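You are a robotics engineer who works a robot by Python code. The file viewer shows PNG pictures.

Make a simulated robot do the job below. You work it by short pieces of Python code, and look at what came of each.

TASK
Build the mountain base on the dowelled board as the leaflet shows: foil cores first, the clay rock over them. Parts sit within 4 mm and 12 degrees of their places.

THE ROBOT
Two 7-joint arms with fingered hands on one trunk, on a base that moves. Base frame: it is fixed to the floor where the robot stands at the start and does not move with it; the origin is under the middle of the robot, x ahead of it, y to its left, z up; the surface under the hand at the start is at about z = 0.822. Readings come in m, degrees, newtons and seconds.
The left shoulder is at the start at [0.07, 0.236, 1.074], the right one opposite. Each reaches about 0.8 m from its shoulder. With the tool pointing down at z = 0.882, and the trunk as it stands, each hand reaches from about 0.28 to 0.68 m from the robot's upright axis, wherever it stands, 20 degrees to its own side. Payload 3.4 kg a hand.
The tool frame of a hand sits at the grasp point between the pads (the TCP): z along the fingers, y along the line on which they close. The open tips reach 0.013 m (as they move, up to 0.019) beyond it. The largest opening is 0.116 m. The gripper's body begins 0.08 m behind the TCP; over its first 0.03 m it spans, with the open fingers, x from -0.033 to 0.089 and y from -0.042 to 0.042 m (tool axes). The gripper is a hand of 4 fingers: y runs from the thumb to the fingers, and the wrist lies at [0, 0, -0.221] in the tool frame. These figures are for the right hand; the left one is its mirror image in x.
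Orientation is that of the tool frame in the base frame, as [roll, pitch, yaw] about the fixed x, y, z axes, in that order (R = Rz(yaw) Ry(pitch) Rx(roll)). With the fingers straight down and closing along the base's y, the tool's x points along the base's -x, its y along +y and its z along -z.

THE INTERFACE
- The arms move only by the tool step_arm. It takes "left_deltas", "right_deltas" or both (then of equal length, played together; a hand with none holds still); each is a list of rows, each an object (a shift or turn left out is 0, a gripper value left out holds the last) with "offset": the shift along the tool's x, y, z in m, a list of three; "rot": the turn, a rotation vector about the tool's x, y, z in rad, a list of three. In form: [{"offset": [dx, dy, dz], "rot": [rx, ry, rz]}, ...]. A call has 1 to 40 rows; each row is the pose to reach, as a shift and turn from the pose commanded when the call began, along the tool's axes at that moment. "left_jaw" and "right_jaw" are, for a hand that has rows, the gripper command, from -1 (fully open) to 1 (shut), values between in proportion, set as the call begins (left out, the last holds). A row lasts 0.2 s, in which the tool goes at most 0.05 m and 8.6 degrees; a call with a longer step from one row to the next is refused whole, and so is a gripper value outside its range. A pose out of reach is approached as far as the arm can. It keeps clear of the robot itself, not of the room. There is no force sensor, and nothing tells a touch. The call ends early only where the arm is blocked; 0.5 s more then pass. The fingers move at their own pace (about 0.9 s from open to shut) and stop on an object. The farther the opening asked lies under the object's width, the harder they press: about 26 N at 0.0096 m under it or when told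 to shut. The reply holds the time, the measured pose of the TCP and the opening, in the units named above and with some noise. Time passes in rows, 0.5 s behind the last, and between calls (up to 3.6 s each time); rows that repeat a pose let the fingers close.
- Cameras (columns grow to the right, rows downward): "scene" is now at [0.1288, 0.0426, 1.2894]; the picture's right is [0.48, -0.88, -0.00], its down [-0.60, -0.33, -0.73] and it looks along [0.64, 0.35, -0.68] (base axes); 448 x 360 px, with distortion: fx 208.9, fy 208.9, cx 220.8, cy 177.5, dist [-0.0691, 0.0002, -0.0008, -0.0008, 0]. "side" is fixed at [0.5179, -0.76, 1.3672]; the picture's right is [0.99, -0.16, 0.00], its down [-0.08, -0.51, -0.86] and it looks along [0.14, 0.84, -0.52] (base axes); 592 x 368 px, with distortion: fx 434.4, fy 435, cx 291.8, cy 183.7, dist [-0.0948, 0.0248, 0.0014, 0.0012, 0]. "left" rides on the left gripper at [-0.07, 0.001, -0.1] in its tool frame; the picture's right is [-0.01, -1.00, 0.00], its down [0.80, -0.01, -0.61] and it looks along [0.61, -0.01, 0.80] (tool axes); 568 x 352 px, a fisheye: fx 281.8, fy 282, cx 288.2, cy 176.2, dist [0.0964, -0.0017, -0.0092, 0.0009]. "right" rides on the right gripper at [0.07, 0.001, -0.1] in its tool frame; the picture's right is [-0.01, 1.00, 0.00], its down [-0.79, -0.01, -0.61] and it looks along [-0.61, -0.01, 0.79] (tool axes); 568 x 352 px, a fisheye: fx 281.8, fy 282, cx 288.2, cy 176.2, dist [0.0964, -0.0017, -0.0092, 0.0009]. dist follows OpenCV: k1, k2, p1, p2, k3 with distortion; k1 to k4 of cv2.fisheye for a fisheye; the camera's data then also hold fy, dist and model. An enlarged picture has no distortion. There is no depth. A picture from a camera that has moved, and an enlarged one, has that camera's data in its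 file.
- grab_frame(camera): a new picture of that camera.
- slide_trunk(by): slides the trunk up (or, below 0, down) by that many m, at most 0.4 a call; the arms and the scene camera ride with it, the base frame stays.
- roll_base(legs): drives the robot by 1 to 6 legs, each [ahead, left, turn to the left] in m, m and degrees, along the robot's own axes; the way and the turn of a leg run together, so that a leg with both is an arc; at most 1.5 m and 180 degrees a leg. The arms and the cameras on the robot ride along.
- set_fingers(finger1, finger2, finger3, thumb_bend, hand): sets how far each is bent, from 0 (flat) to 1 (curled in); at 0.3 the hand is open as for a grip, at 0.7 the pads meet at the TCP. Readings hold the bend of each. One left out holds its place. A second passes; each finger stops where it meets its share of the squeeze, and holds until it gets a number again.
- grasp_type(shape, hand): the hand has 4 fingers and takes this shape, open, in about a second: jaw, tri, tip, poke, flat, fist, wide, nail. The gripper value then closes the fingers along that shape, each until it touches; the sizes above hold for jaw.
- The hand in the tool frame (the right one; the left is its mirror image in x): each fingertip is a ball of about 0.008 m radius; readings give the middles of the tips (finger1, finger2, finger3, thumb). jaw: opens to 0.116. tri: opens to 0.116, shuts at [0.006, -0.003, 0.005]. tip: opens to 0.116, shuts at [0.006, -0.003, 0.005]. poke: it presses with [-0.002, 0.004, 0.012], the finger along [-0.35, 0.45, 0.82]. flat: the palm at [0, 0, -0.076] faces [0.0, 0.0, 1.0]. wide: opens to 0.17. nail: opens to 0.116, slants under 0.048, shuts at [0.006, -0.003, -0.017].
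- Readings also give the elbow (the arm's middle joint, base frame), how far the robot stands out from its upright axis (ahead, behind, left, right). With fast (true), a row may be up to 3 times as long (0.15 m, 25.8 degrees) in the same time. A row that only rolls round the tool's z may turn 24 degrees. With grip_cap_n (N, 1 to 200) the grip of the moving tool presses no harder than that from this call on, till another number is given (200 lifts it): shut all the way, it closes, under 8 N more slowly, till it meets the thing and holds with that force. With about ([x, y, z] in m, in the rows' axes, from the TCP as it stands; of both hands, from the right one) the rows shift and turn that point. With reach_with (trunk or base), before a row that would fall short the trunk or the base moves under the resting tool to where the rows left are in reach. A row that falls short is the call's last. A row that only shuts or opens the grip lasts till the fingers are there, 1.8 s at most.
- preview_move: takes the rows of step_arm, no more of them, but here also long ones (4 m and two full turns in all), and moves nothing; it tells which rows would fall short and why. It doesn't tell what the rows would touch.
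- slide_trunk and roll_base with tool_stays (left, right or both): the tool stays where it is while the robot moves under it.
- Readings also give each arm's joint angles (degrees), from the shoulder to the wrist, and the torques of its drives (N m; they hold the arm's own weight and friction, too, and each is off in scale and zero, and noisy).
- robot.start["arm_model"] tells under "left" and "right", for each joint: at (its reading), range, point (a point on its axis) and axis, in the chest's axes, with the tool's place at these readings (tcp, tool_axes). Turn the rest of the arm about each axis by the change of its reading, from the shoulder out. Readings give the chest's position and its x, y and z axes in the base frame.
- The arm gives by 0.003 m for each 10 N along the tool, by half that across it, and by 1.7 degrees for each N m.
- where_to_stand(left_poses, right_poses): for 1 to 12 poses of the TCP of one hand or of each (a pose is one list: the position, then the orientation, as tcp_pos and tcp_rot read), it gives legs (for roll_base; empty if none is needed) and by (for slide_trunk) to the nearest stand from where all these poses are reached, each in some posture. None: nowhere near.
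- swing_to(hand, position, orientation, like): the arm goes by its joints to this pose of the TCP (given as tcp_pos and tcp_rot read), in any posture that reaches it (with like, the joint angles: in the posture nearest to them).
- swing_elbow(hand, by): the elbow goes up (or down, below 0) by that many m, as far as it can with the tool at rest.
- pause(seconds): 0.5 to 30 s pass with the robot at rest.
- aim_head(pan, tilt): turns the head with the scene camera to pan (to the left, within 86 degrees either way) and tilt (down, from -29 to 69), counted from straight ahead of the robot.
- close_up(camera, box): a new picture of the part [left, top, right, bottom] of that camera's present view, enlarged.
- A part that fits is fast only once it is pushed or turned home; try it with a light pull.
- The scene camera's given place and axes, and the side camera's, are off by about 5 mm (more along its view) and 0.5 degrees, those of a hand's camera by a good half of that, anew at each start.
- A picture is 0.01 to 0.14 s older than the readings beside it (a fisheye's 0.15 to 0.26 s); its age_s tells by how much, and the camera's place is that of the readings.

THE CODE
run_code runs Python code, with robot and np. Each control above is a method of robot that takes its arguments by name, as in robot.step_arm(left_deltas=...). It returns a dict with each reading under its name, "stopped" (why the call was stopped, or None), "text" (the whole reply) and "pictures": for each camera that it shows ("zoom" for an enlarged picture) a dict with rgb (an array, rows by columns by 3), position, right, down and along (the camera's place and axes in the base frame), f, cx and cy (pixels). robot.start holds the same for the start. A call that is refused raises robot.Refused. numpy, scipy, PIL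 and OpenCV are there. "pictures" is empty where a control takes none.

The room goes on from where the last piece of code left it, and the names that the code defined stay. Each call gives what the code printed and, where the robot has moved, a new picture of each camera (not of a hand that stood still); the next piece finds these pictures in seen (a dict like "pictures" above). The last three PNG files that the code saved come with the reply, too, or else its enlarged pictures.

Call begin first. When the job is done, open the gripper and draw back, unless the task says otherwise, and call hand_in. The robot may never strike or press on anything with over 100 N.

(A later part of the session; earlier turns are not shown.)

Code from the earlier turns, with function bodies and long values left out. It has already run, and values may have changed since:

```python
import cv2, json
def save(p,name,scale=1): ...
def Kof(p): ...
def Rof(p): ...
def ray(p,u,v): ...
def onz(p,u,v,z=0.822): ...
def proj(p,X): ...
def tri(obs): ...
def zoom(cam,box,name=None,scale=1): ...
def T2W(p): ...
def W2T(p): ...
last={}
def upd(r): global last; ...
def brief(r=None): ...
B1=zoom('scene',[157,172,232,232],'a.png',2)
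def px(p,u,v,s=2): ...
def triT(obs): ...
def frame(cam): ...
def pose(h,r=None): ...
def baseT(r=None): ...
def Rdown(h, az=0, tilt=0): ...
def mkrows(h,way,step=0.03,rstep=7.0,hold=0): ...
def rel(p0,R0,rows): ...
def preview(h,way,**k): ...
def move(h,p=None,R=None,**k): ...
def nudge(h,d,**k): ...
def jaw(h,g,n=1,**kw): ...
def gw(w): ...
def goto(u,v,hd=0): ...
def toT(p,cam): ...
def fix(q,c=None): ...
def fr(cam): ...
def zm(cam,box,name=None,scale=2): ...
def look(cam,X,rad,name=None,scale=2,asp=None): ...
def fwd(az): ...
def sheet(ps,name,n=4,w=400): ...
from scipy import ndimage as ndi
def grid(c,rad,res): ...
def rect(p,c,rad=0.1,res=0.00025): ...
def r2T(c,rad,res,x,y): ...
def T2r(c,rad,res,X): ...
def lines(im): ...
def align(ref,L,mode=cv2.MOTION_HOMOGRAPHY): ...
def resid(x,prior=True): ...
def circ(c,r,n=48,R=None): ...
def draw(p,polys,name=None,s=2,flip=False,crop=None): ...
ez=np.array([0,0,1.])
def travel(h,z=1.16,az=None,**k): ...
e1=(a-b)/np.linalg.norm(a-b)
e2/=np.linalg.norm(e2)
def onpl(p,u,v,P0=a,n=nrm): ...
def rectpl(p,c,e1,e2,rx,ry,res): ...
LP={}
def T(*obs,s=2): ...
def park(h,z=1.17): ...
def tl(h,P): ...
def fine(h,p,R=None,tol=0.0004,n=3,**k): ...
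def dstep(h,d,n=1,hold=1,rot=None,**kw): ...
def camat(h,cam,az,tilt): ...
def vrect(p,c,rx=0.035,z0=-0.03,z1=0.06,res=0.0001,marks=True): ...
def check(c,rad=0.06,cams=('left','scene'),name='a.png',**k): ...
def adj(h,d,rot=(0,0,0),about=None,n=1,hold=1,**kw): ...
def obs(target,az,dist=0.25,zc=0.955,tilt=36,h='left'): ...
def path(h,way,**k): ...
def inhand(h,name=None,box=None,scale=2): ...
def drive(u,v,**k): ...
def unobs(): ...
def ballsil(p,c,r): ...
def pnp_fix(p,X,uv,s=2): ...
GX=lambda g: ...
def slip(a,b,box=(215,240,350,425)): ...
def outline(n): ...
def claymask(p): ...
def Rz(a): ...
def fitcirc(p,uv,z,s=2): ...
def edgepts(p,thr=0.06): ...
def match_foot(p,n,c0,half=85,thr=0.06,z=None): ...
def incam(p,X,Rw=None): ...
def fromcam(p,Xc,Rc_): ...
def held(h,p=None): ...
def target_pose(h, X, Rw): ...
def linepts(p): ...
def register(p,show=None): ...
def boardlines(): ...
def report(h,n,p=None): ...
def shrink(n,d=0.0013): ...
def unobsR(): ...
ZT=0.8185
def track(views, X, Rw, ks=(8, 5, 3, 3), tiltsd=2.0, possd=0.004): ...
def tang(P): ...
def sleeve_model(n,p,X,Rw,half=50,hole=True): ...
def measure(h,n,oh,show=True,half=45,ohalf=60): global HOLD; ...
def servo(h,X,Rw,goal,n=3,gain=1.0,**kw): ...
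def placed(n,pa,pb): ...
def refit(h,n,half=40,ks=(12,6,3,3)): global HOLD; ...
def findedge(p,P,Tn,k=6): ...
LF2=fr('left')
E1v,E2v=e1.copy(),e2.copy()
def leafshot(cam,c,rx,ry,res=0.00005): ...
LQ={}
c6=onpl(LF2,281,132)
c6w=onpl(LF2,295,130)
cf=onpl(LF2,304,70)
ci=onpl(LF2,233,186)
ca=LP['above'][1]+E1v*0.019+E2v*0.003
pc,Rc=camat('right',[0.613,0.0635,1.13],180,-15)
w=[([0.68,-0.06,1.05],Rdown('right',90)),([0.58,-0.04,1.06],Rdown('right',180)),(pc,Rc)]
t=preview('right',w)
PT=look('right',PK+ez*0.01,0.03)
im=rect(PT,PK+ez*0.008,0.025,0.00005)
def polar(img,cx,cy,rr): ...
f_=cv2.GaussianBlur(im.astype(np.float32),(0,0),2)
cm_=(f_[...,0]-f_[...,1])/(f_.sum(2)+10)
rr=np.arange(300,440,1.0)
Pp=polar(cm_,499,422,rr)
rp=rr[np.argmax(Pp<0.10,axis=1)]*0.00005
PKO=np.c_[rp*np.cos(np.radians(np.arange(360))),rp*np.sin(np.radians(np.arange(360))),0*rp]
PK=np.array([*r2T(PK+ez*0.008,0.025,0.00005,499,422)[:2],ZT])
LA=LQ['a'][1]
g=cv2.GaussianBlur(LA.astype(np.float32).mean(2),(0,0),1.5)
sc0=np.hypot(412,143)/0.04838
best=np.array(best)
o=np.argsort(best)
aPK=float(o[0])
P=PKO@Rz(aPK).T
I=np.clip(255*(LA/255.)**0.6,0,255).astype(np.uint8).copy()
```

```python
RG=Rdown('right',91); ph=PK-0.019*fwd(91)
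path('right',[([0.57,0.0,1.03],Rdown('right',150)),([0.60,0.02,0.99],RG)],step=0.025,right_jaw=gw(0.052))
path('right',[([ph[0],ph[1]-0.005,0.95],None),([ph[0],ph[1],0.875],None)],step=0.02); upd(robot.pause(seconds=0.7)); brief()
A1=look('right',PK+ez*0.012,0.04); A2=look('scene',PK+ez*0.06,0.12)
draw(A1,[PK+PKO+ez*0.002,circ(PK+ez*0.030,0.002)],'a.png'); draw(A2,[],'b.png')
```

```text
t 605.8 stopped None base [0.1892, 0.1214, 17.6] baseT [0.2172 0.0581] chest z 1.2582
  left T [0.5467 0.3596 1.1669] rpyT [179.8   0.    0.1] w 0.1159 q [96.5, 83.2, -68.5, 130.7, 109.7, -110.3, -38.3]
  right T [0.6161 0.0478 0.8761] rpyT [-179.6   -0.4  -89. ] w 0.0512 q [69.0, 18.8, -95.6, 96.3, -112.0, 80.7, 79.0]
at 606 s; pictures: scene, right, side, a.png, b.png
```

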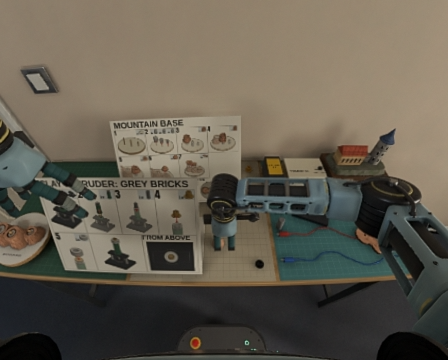

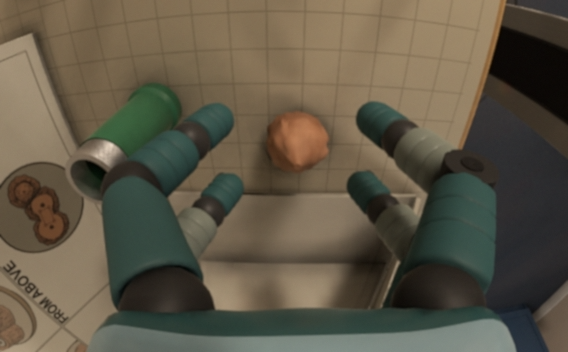

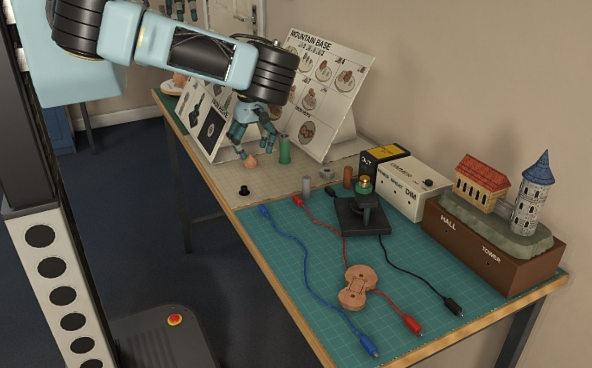

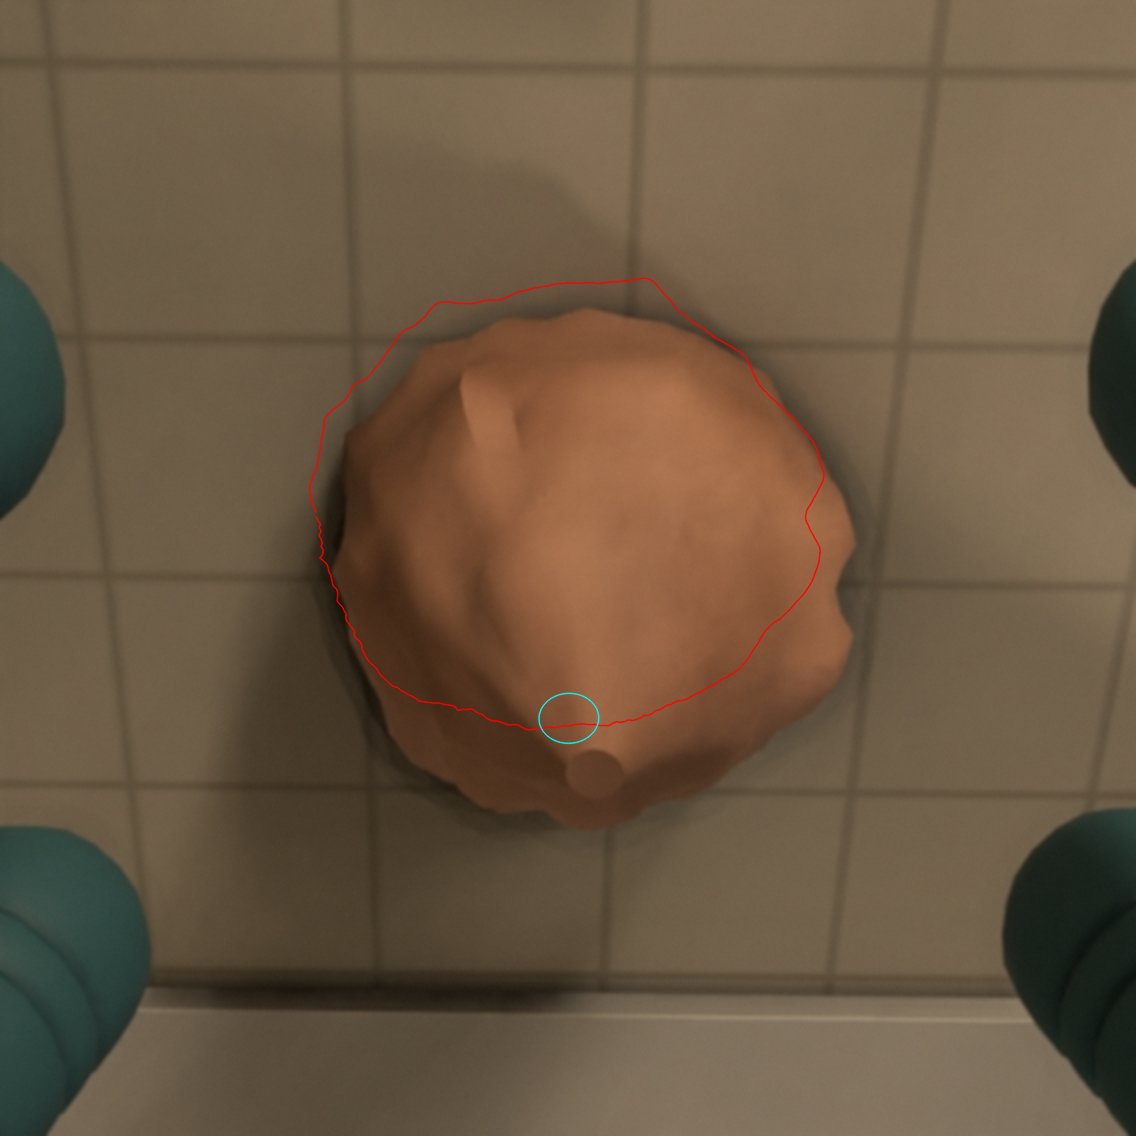

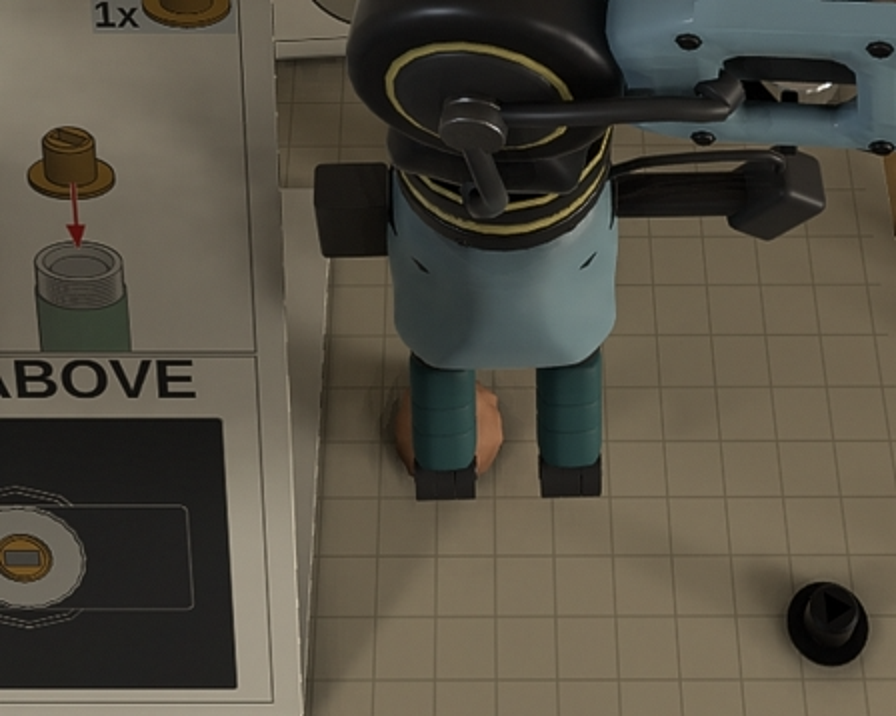

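```python
import inspect
brief()
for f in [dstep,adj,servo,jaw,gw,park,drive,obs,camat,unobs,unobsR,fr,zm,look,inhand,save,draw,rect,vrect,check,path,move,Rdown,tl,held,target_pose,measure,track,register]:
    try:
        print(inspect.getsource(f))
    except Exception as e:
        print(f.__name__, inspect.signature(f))
```

```text
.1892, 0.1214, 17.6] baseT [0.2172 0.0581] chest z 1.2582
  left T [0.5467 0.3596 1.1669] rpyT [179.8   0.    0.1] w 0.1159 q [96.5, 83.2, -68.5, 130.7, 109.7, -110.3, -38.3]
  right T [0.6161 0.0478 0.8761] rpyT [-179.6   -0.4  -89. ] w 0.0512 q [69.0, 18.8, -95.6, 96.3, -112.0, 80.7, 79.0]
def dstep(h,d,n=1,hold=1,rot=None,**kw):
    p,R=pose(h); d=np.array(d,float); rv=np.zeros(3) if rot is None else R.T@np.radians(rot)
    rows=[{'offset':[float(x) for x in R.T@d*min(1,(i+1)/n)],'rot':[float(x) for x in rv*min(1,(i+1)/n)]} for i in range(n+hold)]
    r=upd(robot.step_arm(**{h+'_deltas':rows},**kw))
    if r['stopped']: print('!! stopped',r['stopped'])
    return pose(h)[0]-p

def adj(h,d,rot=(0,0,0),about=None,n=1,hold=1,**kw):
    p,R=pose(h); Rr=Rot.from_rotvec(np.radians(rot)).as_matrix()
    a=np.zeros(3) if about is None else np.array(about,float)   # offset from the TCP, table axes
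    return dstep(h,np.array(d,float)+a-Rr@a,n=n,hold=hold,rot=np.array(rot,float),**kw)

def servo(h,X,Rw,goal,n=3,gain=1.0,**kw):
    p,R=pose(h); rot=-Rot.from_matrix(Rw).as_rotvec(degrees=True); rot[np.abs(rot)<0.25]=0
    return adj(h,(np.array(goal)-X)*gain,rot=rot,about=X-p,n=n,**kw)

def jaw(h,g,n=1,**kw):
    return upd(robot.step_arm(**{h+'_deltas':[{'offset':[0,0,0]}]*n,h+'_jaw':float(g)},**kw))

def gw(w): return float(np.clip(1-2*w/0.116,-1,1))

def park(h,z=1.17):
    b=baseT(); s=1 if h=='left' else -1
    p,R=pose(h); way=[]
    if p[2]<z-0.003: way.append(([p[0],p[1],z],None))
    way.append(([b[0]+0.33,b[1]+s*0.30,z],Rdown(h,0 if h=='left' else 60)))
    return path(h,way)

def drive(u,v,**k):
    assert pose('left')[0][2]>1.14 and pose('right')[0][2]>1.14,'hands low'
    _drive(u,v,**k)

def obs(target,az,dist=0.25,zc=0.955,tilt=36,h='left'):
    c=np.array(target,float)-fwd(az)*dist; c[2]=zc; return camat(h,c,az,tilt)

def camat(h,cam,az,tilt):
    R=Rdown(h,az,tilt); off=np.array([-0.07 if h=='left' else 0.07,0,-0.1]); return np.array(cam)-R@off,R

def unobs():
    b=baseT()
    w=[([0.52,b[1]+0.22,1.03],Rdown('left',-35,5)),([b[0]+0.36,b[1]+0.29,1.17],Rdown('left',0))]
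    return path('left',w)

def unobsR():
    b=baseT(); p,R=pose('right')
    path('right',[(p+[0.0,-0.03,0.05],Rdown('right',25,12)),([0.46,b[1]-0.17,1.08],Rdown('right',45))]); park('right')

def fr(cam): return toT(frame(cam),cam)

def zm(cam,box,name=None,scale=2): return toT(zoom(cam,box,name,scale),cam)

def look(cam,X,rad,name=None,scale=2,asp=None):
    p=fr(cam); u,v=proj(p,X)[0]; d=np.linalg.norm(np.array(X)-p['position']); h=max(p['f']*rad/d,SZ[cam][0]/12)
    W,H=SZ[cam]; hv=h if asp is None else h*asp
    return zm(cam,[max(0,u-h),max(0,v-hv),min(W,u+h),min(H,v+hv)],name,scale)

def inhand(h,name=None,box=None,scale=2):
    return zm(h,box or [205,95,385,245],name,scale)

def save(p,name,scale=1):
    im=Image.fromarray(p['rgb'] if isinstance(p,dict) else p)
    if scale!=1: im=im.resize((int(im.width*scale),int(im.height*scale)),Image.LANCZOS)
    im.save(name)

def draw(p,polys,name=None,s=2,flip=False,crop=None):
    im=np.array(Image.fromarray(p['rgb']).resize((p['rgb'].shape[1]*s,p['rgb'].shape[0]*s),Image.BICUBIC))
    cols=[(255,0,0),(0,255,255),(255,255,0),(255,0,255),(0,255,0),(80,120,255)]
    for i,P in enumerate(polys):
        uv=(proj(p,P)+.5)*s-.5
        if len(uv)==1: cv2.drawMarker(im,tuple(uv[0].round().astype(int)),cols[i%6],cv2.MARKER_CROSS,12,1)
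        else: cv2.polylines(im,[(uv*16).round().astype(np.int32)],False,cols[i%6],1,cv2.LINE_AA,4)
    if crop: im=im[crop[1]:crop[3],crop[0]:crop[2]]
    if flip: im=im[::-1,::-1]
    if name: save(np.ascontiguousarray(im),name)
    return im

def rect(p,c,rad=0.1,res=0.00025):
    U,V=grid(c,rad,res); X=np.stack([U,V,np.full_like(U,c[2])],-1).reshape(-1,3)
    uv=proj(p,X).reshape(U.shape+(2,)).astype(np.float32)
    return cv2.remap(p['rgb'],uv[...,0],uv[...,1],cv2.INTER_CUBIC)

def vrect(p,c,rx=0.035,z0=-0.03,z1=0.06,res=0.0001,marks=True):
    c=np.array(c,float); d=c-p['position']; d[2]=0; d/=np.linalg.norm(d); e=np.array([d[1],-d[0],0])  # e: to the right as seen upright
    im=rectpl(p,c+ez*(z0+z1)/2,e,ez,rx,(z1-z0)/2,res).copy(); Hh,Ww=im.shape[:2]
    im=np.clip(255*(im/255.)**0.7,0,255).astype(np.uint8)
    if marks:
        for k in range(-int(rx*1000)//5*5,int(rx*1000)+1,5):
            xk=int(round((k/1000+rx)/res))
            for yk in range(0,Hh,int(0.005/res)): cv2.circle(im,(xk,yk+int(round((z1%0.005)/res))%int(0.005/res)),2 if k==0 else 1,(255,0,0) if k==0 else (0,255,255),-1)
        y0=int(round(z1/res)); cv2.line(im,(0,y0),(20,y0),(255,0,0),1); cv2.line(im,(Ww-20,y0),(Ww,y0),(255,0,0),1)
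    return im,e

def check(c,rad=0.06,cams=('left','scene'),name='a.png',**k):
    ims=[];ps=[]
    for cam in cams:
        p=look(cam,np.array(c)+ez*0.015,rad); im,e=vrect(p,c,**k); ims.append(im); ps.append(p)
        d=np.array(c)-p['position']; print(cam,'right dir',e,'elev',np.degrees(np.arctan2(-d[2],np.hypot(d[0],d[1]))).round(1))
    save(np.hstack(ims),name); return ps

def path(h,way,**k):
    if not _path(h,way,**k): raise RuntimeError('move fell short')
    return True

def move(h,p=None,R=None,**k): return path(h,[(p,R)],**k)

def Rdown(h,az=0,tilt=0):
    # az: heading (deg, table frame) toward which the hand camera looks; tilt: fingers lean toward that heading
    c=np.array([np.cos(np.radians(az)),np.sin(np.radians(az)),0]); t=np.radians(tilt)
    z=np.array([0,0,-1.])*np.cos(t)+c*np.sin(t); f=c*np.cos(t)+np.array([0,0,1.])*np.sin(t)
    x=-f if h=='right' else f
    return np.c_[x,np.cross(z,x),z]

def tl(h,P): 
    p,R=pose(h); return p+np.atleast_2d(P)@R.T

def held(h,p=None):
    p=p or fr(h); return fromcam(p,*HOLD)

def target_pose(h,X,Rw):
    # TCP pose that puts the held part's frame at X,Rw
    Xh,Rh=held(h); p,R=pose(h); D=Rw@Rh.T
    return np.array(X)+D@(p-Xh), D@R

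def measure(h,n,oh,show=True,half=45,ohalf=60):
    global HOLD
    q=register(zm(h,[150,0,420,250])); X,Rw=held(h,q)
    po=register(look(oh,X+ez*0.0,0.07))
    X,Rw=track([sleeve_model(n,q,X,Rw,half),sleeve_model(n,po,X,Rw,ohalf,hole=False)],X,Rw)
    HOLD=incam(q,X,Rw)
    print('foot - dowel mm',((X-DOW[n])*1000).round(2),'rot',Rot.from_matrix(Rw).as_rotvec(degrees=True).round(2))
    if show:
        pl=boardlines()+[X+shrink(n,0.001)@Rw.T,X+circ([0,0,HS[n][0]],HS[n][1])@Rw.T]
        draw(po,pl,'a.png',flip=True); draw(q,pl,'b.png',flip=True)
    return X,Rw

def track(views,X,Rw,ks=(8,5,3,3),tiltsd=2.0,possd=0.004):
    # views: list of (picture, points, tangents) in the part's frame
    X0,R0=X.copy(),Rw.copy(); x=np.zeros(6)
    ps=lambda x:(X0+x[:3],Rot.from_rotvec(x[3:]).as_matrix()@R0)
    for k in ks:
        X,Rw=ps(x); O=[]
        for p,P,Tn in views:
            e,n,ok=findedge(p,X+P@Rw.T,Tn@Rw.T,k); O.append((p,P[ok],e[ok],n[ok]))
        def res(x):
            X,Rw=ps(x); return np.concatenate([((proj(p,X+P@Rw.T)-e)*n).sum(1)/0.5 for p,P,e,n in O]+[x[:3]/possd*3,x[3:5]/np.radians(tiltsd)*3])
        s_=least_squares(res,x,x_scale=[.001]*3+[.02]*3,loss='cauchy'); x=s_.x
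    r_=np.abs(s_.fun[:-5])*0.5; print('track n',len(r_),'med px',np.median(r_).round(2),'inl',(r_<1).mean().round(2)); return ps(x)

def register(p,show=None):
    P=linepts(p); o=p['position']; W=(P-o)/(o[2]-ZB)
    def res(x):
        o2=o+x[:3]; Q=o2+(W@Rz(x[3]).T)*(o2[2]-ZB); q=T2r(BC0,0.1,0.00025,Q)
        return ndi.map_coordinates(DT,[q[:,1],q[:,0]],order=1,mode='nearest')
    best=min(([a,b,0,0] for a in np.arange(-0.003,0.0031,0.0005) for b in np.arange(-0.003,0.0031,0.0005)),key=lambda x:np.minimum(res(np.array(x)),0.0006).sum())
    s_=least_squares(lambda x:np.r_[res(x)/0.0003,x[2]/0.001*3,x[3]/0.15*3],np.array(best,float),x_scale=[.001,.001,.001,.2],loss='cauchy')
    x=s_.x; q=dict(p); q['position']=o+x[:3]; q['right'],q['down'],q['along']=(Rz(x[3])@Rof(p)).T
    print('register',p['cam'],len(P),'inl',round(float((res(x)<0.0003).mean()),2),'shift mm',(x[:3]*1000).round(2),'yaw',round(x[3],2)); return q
at 606 s; pictures: none, as the robot has not moved
```

```python
print(PK)
A1=look('right',np.array([0.617,0.0635,ZT+0.015]),0.06)
A2=look('scene',np.array([0.617,0.0635,ZT+0.02]),0.1)
pk=np.array([0.617,0.0635,ZT])
tips=np.array(last['right']['fingertips']) if 'right' in last and isinstance(last['right'],dict) and 'fingertips' in last['right'] else None
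print(last.keys())
draw(A1,[circ(pk,0.019),[pk+ez*0.031],[pk]],'a.png',flip=True)
draw(A2,[circ(pk,0.019),[pk+ez*0.031],[pk]],'b.png')
save(fr('right'),'c.png',2)
```

```text
[0.6169 0.0635 0.8185]
dict_keys(['stopped', 'text', 'time', 'left_tcp_pos', 'left_tcp_rot', 'left_width', 'left_shape', 'left_bend', 'left_fingertips', 'left_joint angles', 'left_joint torques', 'left_elbow', 'right_tcp_pos', 'right_tcp_rot', 'right_width', 'right_shape', 'right_bend', 'right_fingertips', 'right_joint angles', 'right_joint torques', 'right_elbow', 'trunk travel left (down, up)', 'robot x, y, heading', 'stands out', 'chest position', 'chest axes', 'head pan, tilt', 'pictures'])
at 606 s; pictures: a.png, b.png, c.png
```

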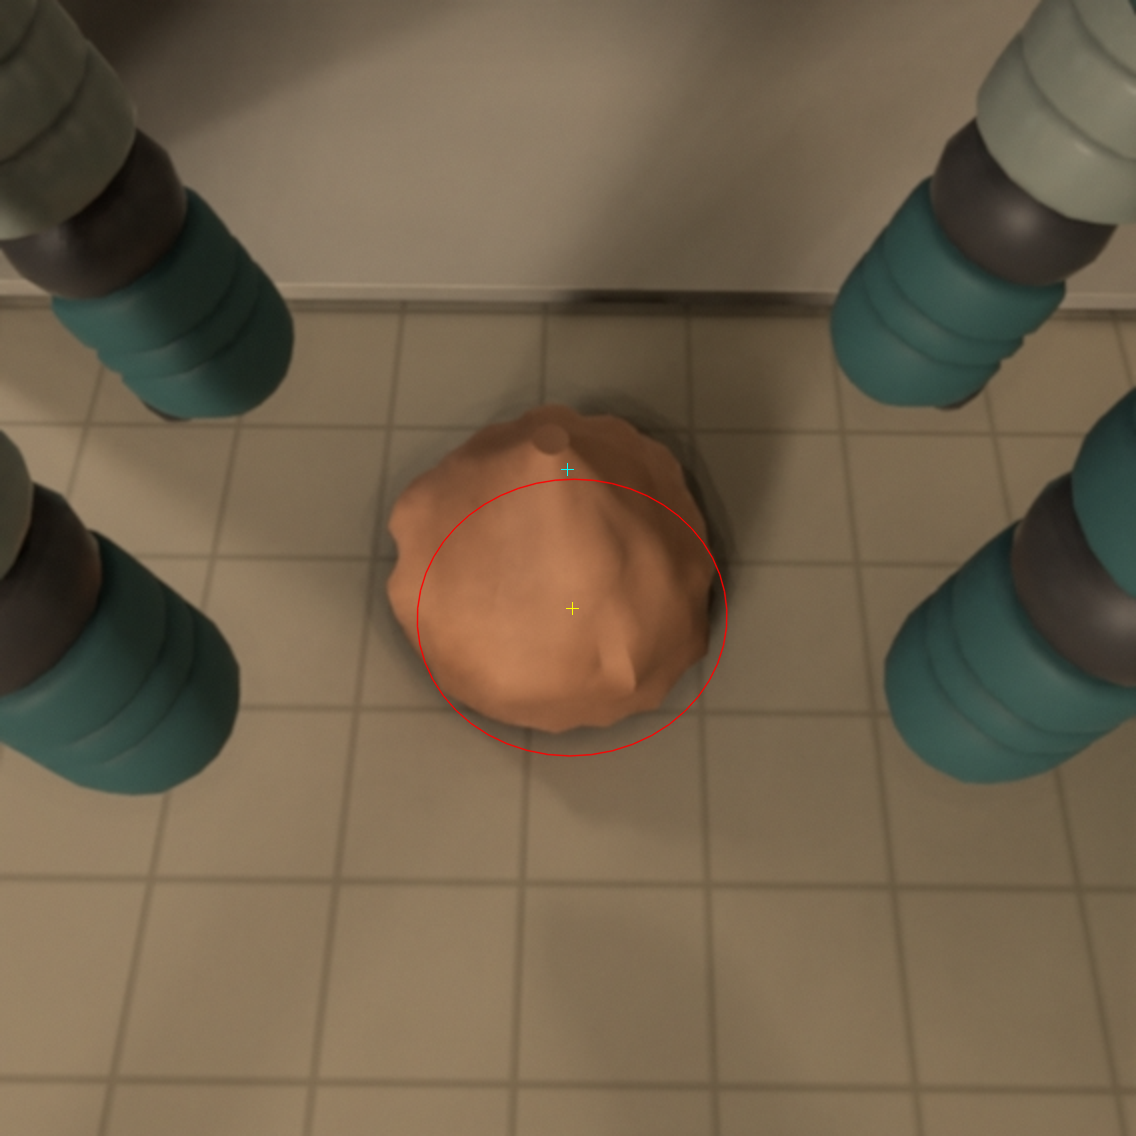

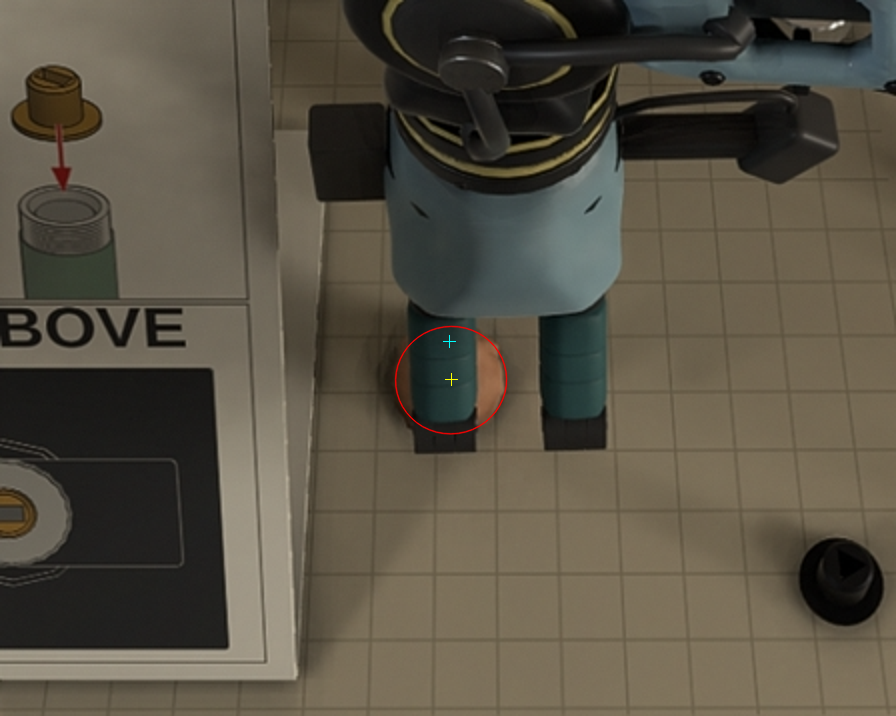

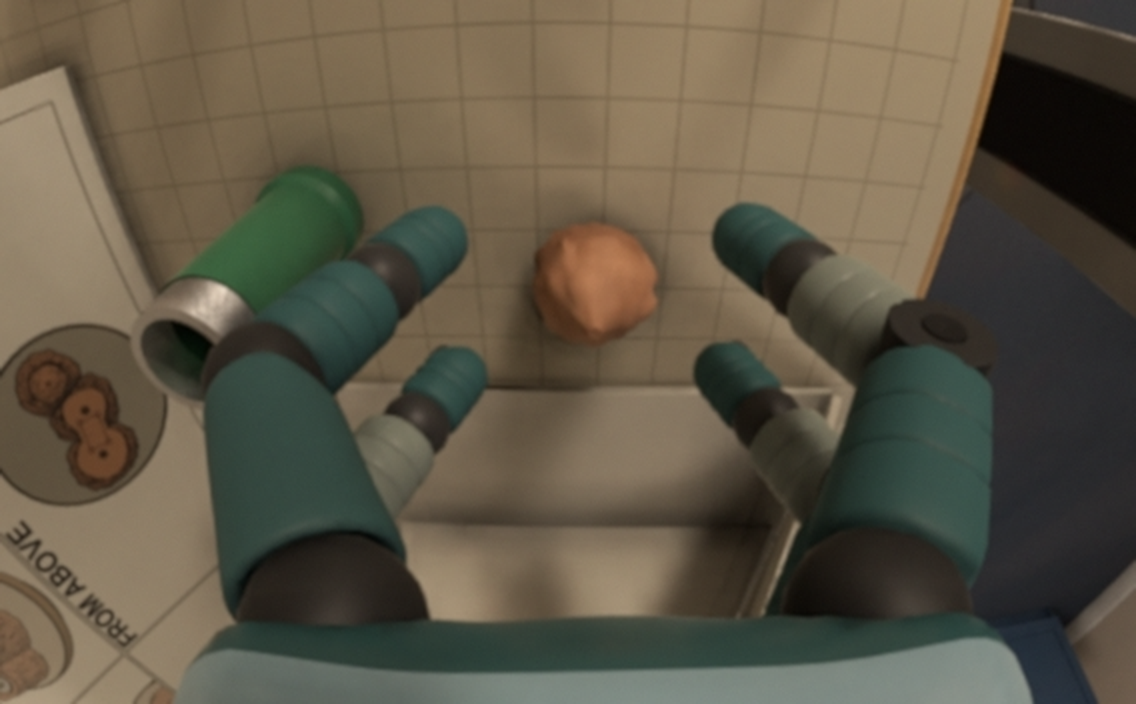

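```python
H,W=A1['rgb'].shape[:2]; print(H,W)
ap=onz(*px(A1,2*W-1-551,2*H-1-438),ZT+0.031); print(ap)
print(dstep('right',[-0.001,0,-0.028],n=4,hold=2)); brief()
A1=look('right',np.array([0.617,0.0635,ZT+0.015]),0.05)
A2=look('scene',np.array([0.617,0.0635,ZT+0.02]),0.1)
print(last['right_fingertips'])
draw(A1,[circ(pk,0.019),[pk+ez*0.031],[pk]],'a.png',flip=True)
draw(A2,[circ(pk,0.019),[pk+ez*0.031],[pk]],'b.png')
A3=look('side',np.array([0.617,0.0635,ZT+0.02]),0.1,'c.png')
```

```text
568 568
[0.6152 0.0675 0.8495]
[-0.0003 -0.0017 -0.0285]
t 607.1 stopped None base [0.1892, 0.1214, 17.6] baseT [0.2172 0.0581] chest z 1.2582
  left T [0.5467 0.3597 1.1669] rpyT [179.8   0.    0.1] w 0.1159 q [96.5, 83.2, -68.5, 130.7, 109.7, -110.3, -38.3]
  right T [0.6158 0.0461 0.8476] rpyT [-179.6   -0.4  -89. ] w 0.0512 q [66.4, 17.7, -97.4, 93.0, -114.3, 77.7, 78.2]
[[0.02, 0.0335, 0.0045], [-0.0188, 0.0338, 0.0051], [-0.0183, -0.0341, 0.0048], [0.0193, -0.0335, 0.005]]
at 607 s; pictures: scene, right, side, a.png, b.png, c.png
```

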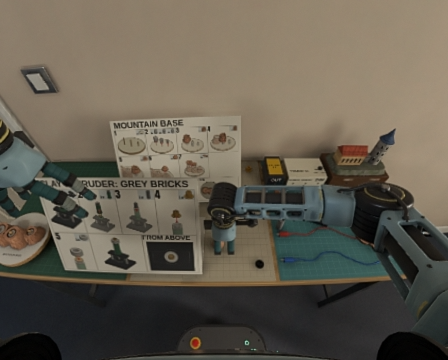

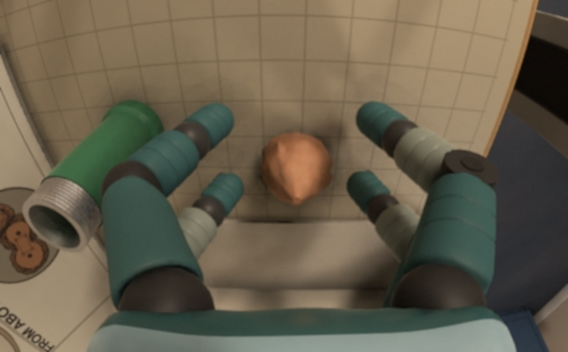

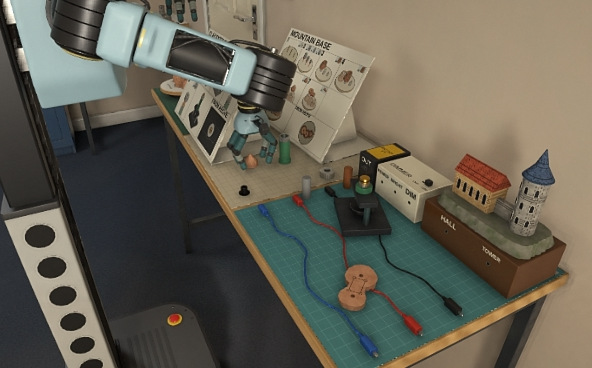

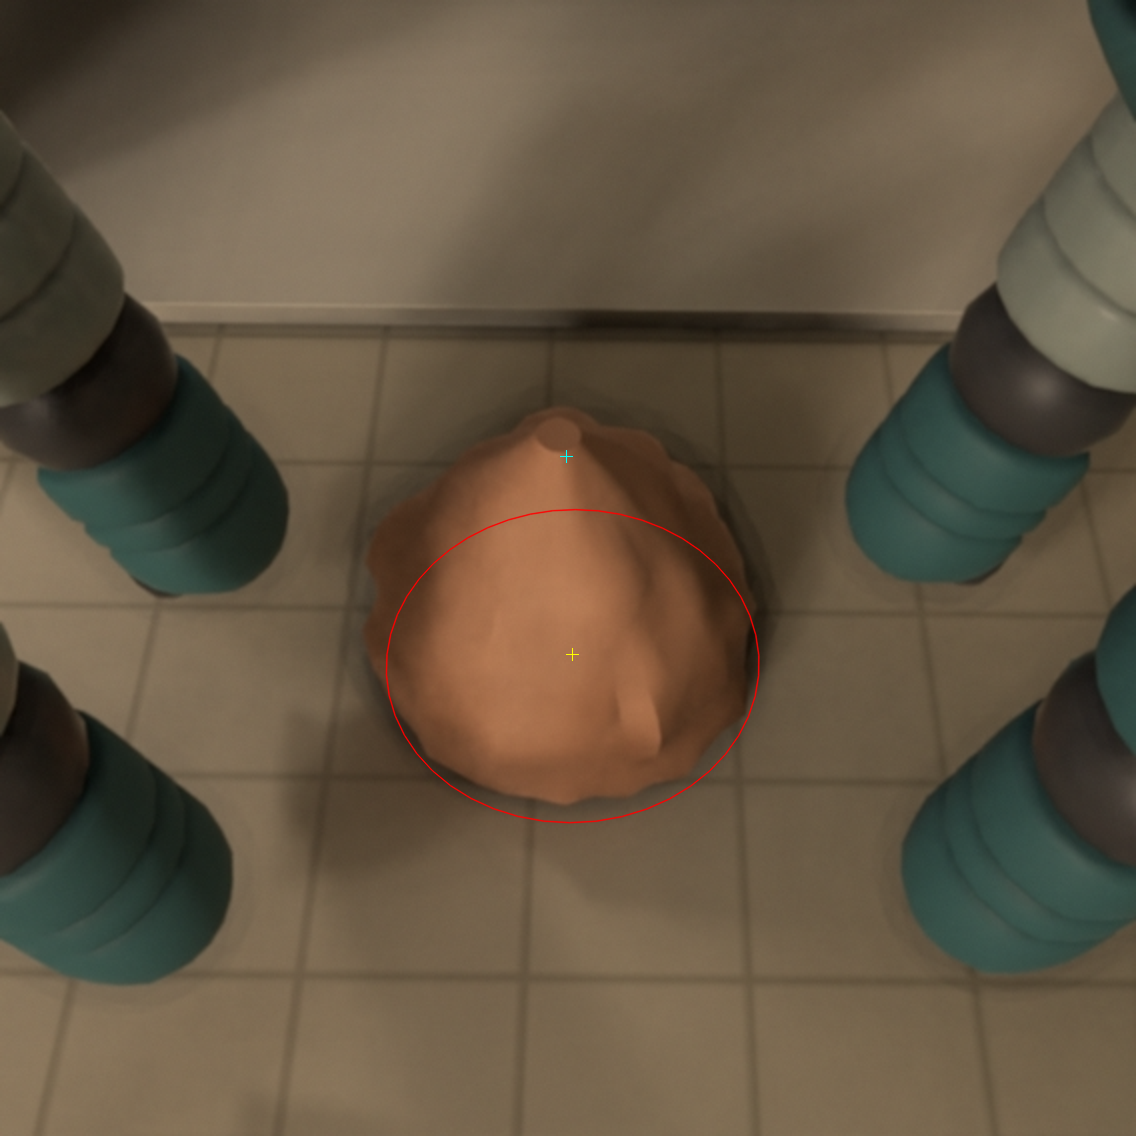

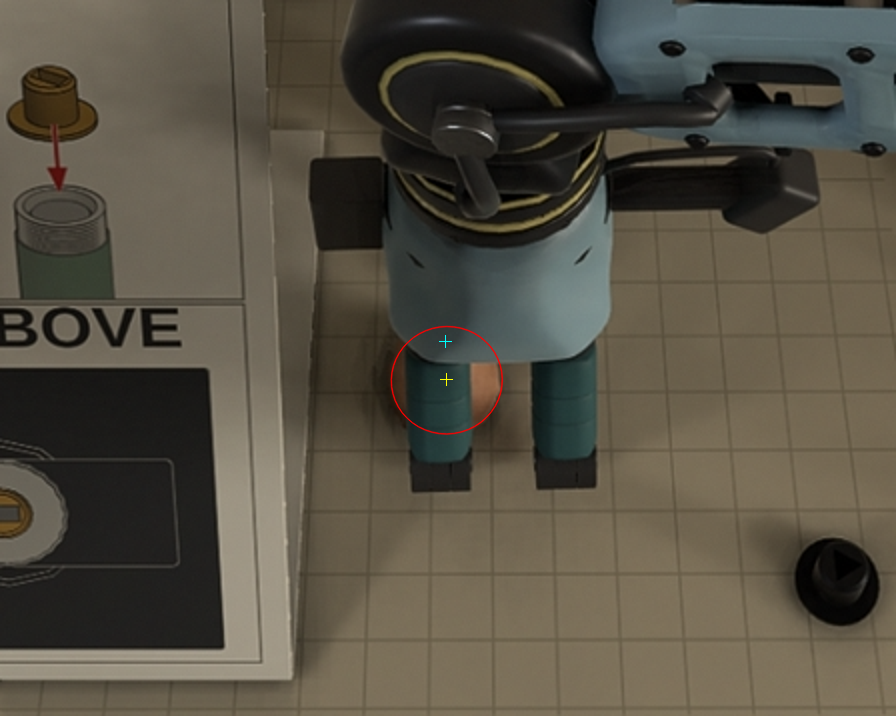

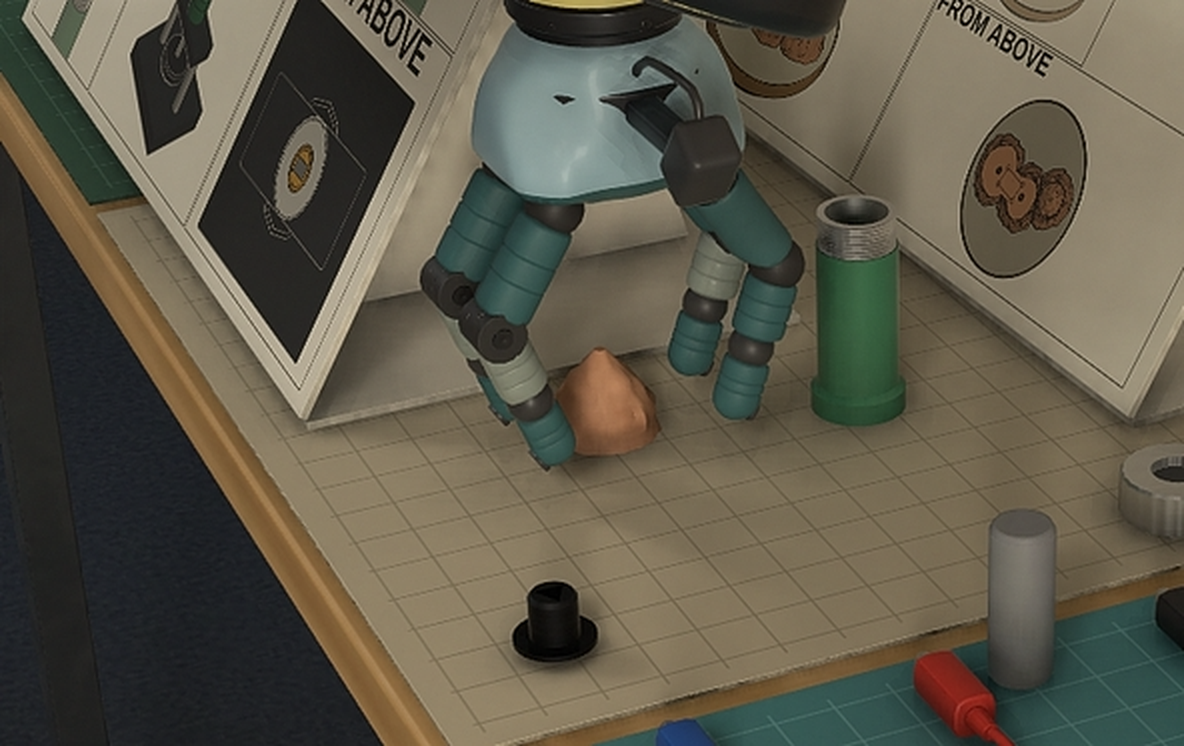

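```python
print(dstep('right',[0,0,-0.0105],n=3,hold=2)); brief()
A1=look('right',np.array([0.617,0.0635,ZT+0.012]),0.055)
A2=look('scene',np.array([0.617,0.0635,ZT+0.02]),0.06)
ft=tl('right',last['right_fingertips']); print(ft)
draw(A1,[circ(pk,0.019),[pk+ez*0.031],[pk],ft[[1,2]],ft[[0,3]]],'a.png',flip=True)
save(A2,'b.png',2)
A3=look('side',np.array([0.617,0.0635,ZT+0.02]),0.07,'c.png')
```

```text
[-0.0002  0.0003 -0.0093]
t 608.2 stopped None base [0.1892, 0.1214, 17.6] baseT [0.2172 0.0581] chest z 1.2582
  left T [0.5467 0.3596 1.1669] rpyT [179.8   0.    0.1] w 0.1159 q [96.5, 83.2, -68.5, 130.7, 109.7, -110.3, -38.3]
  right T [0.6155 0.0464 0.8383] rpyT [-179.6   -0.4  -89. ] w 0.0512 q [65.5, 17.3, -98.0, 91.7, -115.1, 76.6, 77.8]
[[0.5824 0.0257 0.8337]
 [0.5814 0.0645 0.8328]
 [0.6493 0.0652 0.8336]
 [0.6494 0.0276 0.8337]]
at 608 s; pictures: scene, right, side, a.png, b.png, c.png
```

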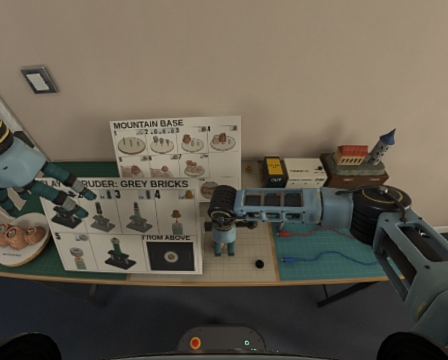

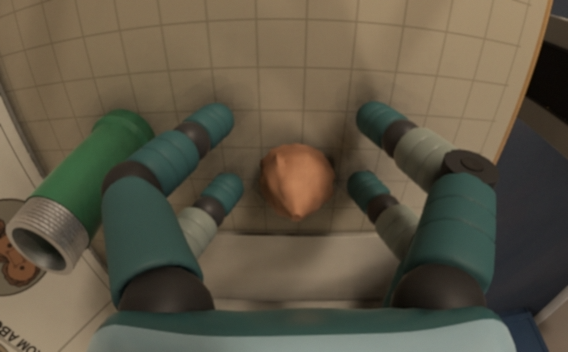

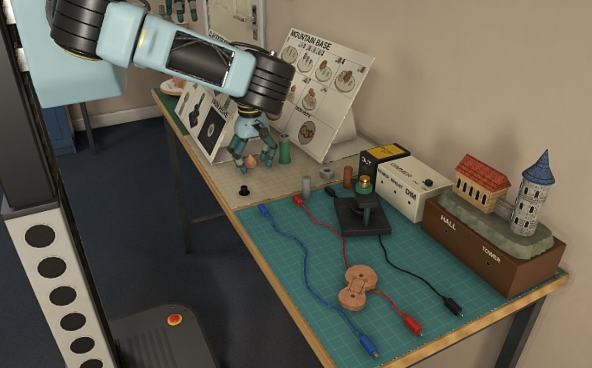

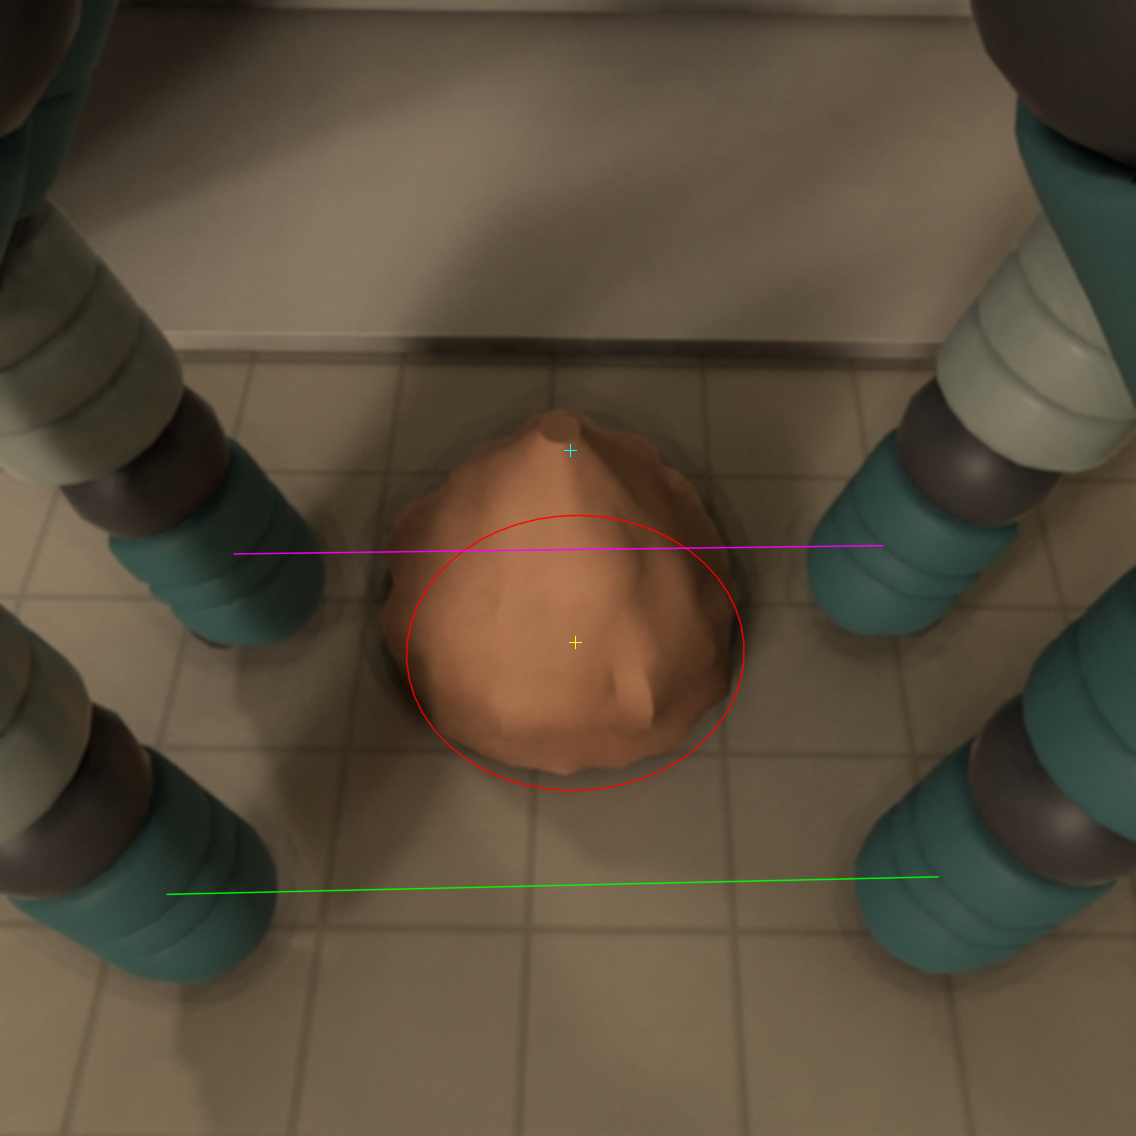

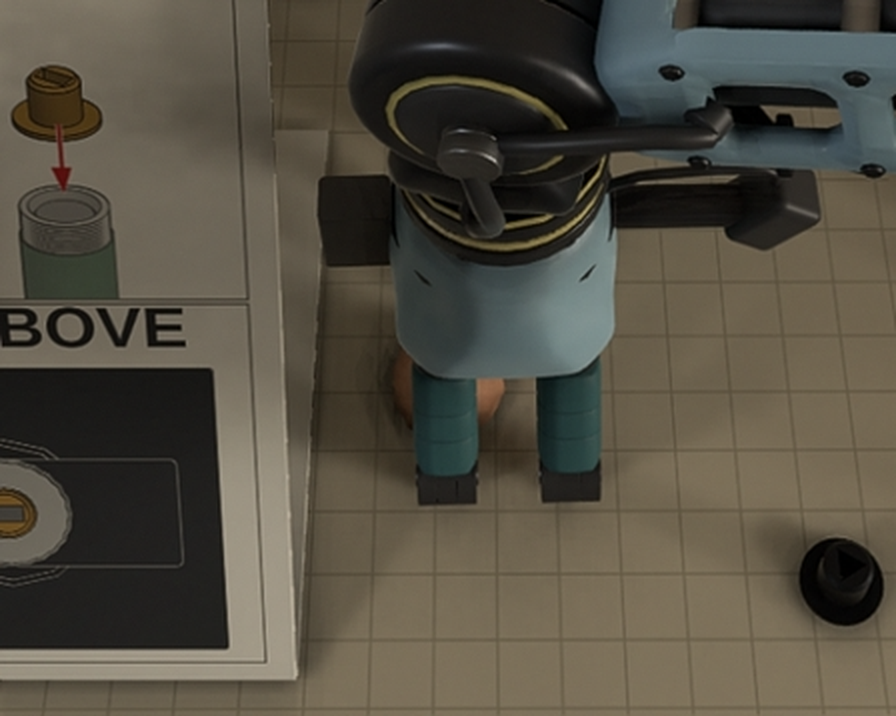

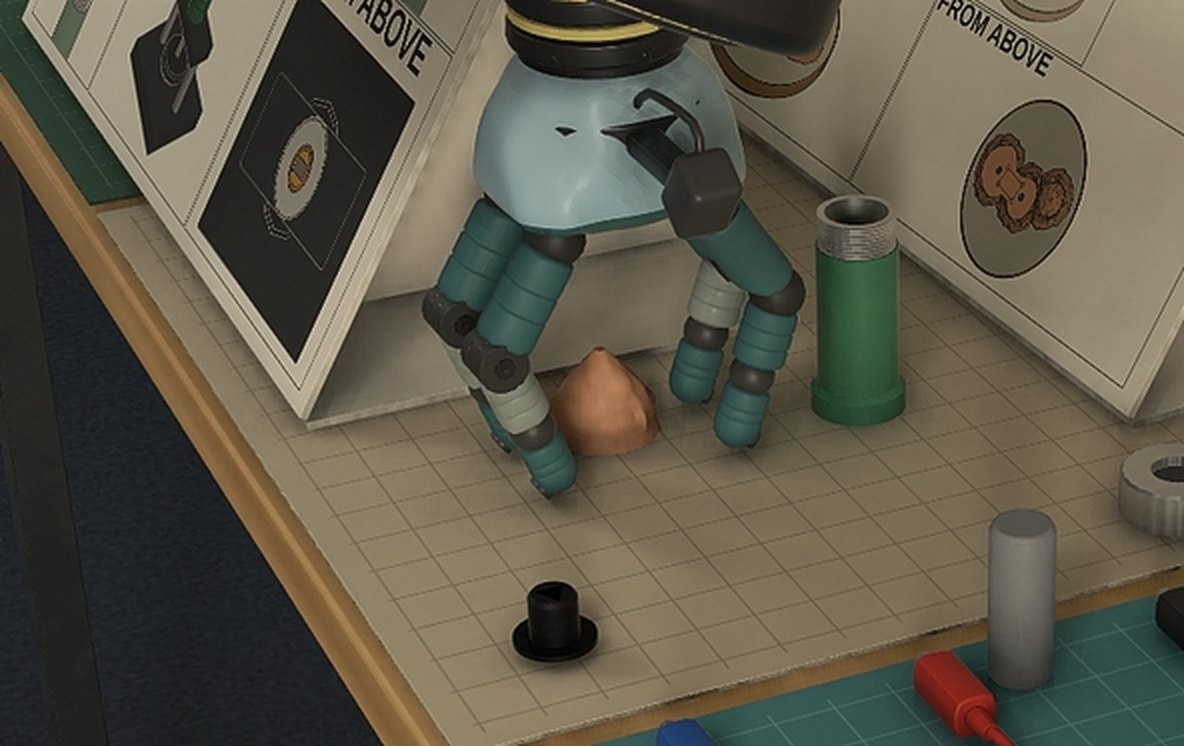

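```python
def gridheight(p,c,rad=0.05,zs=None,show=None):
    # height of the mat under the camera, from the period of its 20 mm grid
    res=0.0002; im=rect(p,np.array([c[0],c[1],ZT]),rad,res).astype(np.float32)
    g=im.mean(2); bg=cv2.medianBlur(g.astype(np.uint8),15).astype(np.float32)
    d=np.clip(bg-g,0,12)/np.maximum(bg,20)
    r,gg,b=[cv2.GaussianBlur(im[...,i],(0,0),2) for i in range(3)]
    m=((r>gg)&(r<gg*1.35)&(gg>b*1.1)&(gg>40)).astype(np.uint8); m=cv2.erode(m,np.ones((21,21),np.uint8)); d*=m
    U,V=grid(np.array([c[0],c[1],ZT]),rad,res); out=[]
    for ax in (0,90):
        best=(0,)
        for a in np.arange(-2,2.01,0.25):
            s=U*np.cos(np.radians(a+ax))+V*np.sin(np.radians(a+ax)); k=d>0.03; ss=s[k]; w=d[k]
            for P in np.arange(0.0190,0.0211,0.00004):
                val=sum(abs((w*np.exp(2j*np.pi*h*ss/P)).sum()) for h in (2,4,6))
                if val>best[0]: best=(val,a,P)
        out.append(best)
    hc=p['position'][2]-ZT
    zz=[p['position'][2]-hc*0.02/o[2] for o in out]
    print('grid',[(o[1],round(o[2]*1000,2)) for o in out],'mat z',np.round(zz,4))
    if show: save(np.clip(d*1500,0,255).astype(np.uint8),show)
    return zz
q=zm('right',[170,0,420,250])
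zz=gridheight(q,(0.616,0.04),0.06,show='a.png'); print(pose('right')[0][2]-np.array(zz))
```

```text
grid [(np.float64(-0.25), np.float64(20.08)), (np.float64(-0.5), np.float64(20.04))] mat z [0.819  0.8187]
[0.0193 0.0196]
at 608 s; pictures: a.png
```

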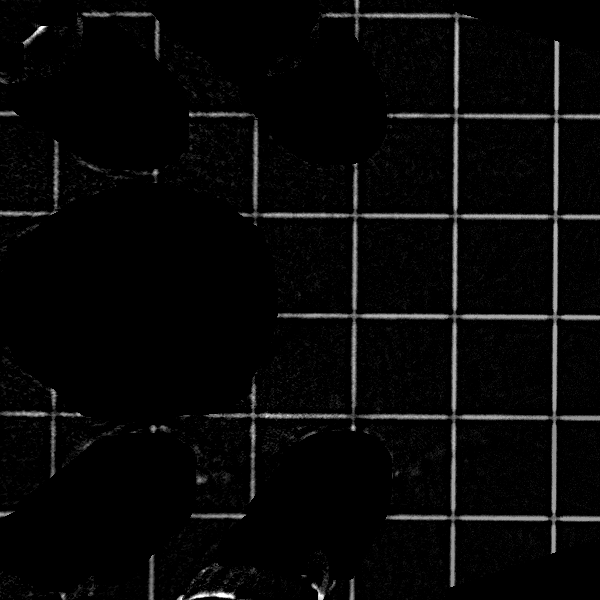

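```python
print(dstep('right',[0,0,-0.0032],n=1,hold=2,grip_cap_n=8))
q=zm('right',[170,0,420,250]); zz=gridheight(q,(0.616,0.04),0.06); print(pose('right')[0][2]-np.array(zz))
B0=zm('right',[230,115,370,255])
print(last['right_bend'])
upd(robot.set_fingers(finger2=0.75,finger3=0.75,hand='right')); print(last['right_bend'],last['right_fingertips'])
upd(robot.pause(0.5)); print(last['right_bend'],last['right_fingertips'])
B1=zm('right',[230,115,370,255])
save(np.hstack([B0['rgb'][::-1,::-1],B1['rgb'][::-1,::-1]]),'a.png')
A3=look('side',np.array([0.617,0.0635,ZT+0.02]),0.07,'c.png')
```

```text
[-0.0003 -0.001  -0.0033]
grid [(np.float64(-0.5), np.float64(20.2)), (np.float64(-0.5), np.float64(20.16))] mat z [0.8197 0.8194]
[0.0153 0.0156]
[0.52, 0.52, 0.52, 0.52]
[0.52, 0.53, 0.63, 0.52] [[0.02, 0.0335, 0.0045], [-0.0185, 0.0335, 0.004], [-0.0178, -0.0185, 0.0033], [0.0193, -0.0335, 0.005]]
Traceback (most recent call last):
  File "code96", line 6, in <module>
    upd(robot.pause(0.5)); print(last['right_bend'],last['right_fingertips'])
        ~~~~~~~~~~~^^^^^
TypeError: Robot.__getattr__.<locals>.call() takes 0 positional arguments but 1 was given
at 611 s; pictures: scene, side, 742_zoom.png, 743_zoom.png
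```

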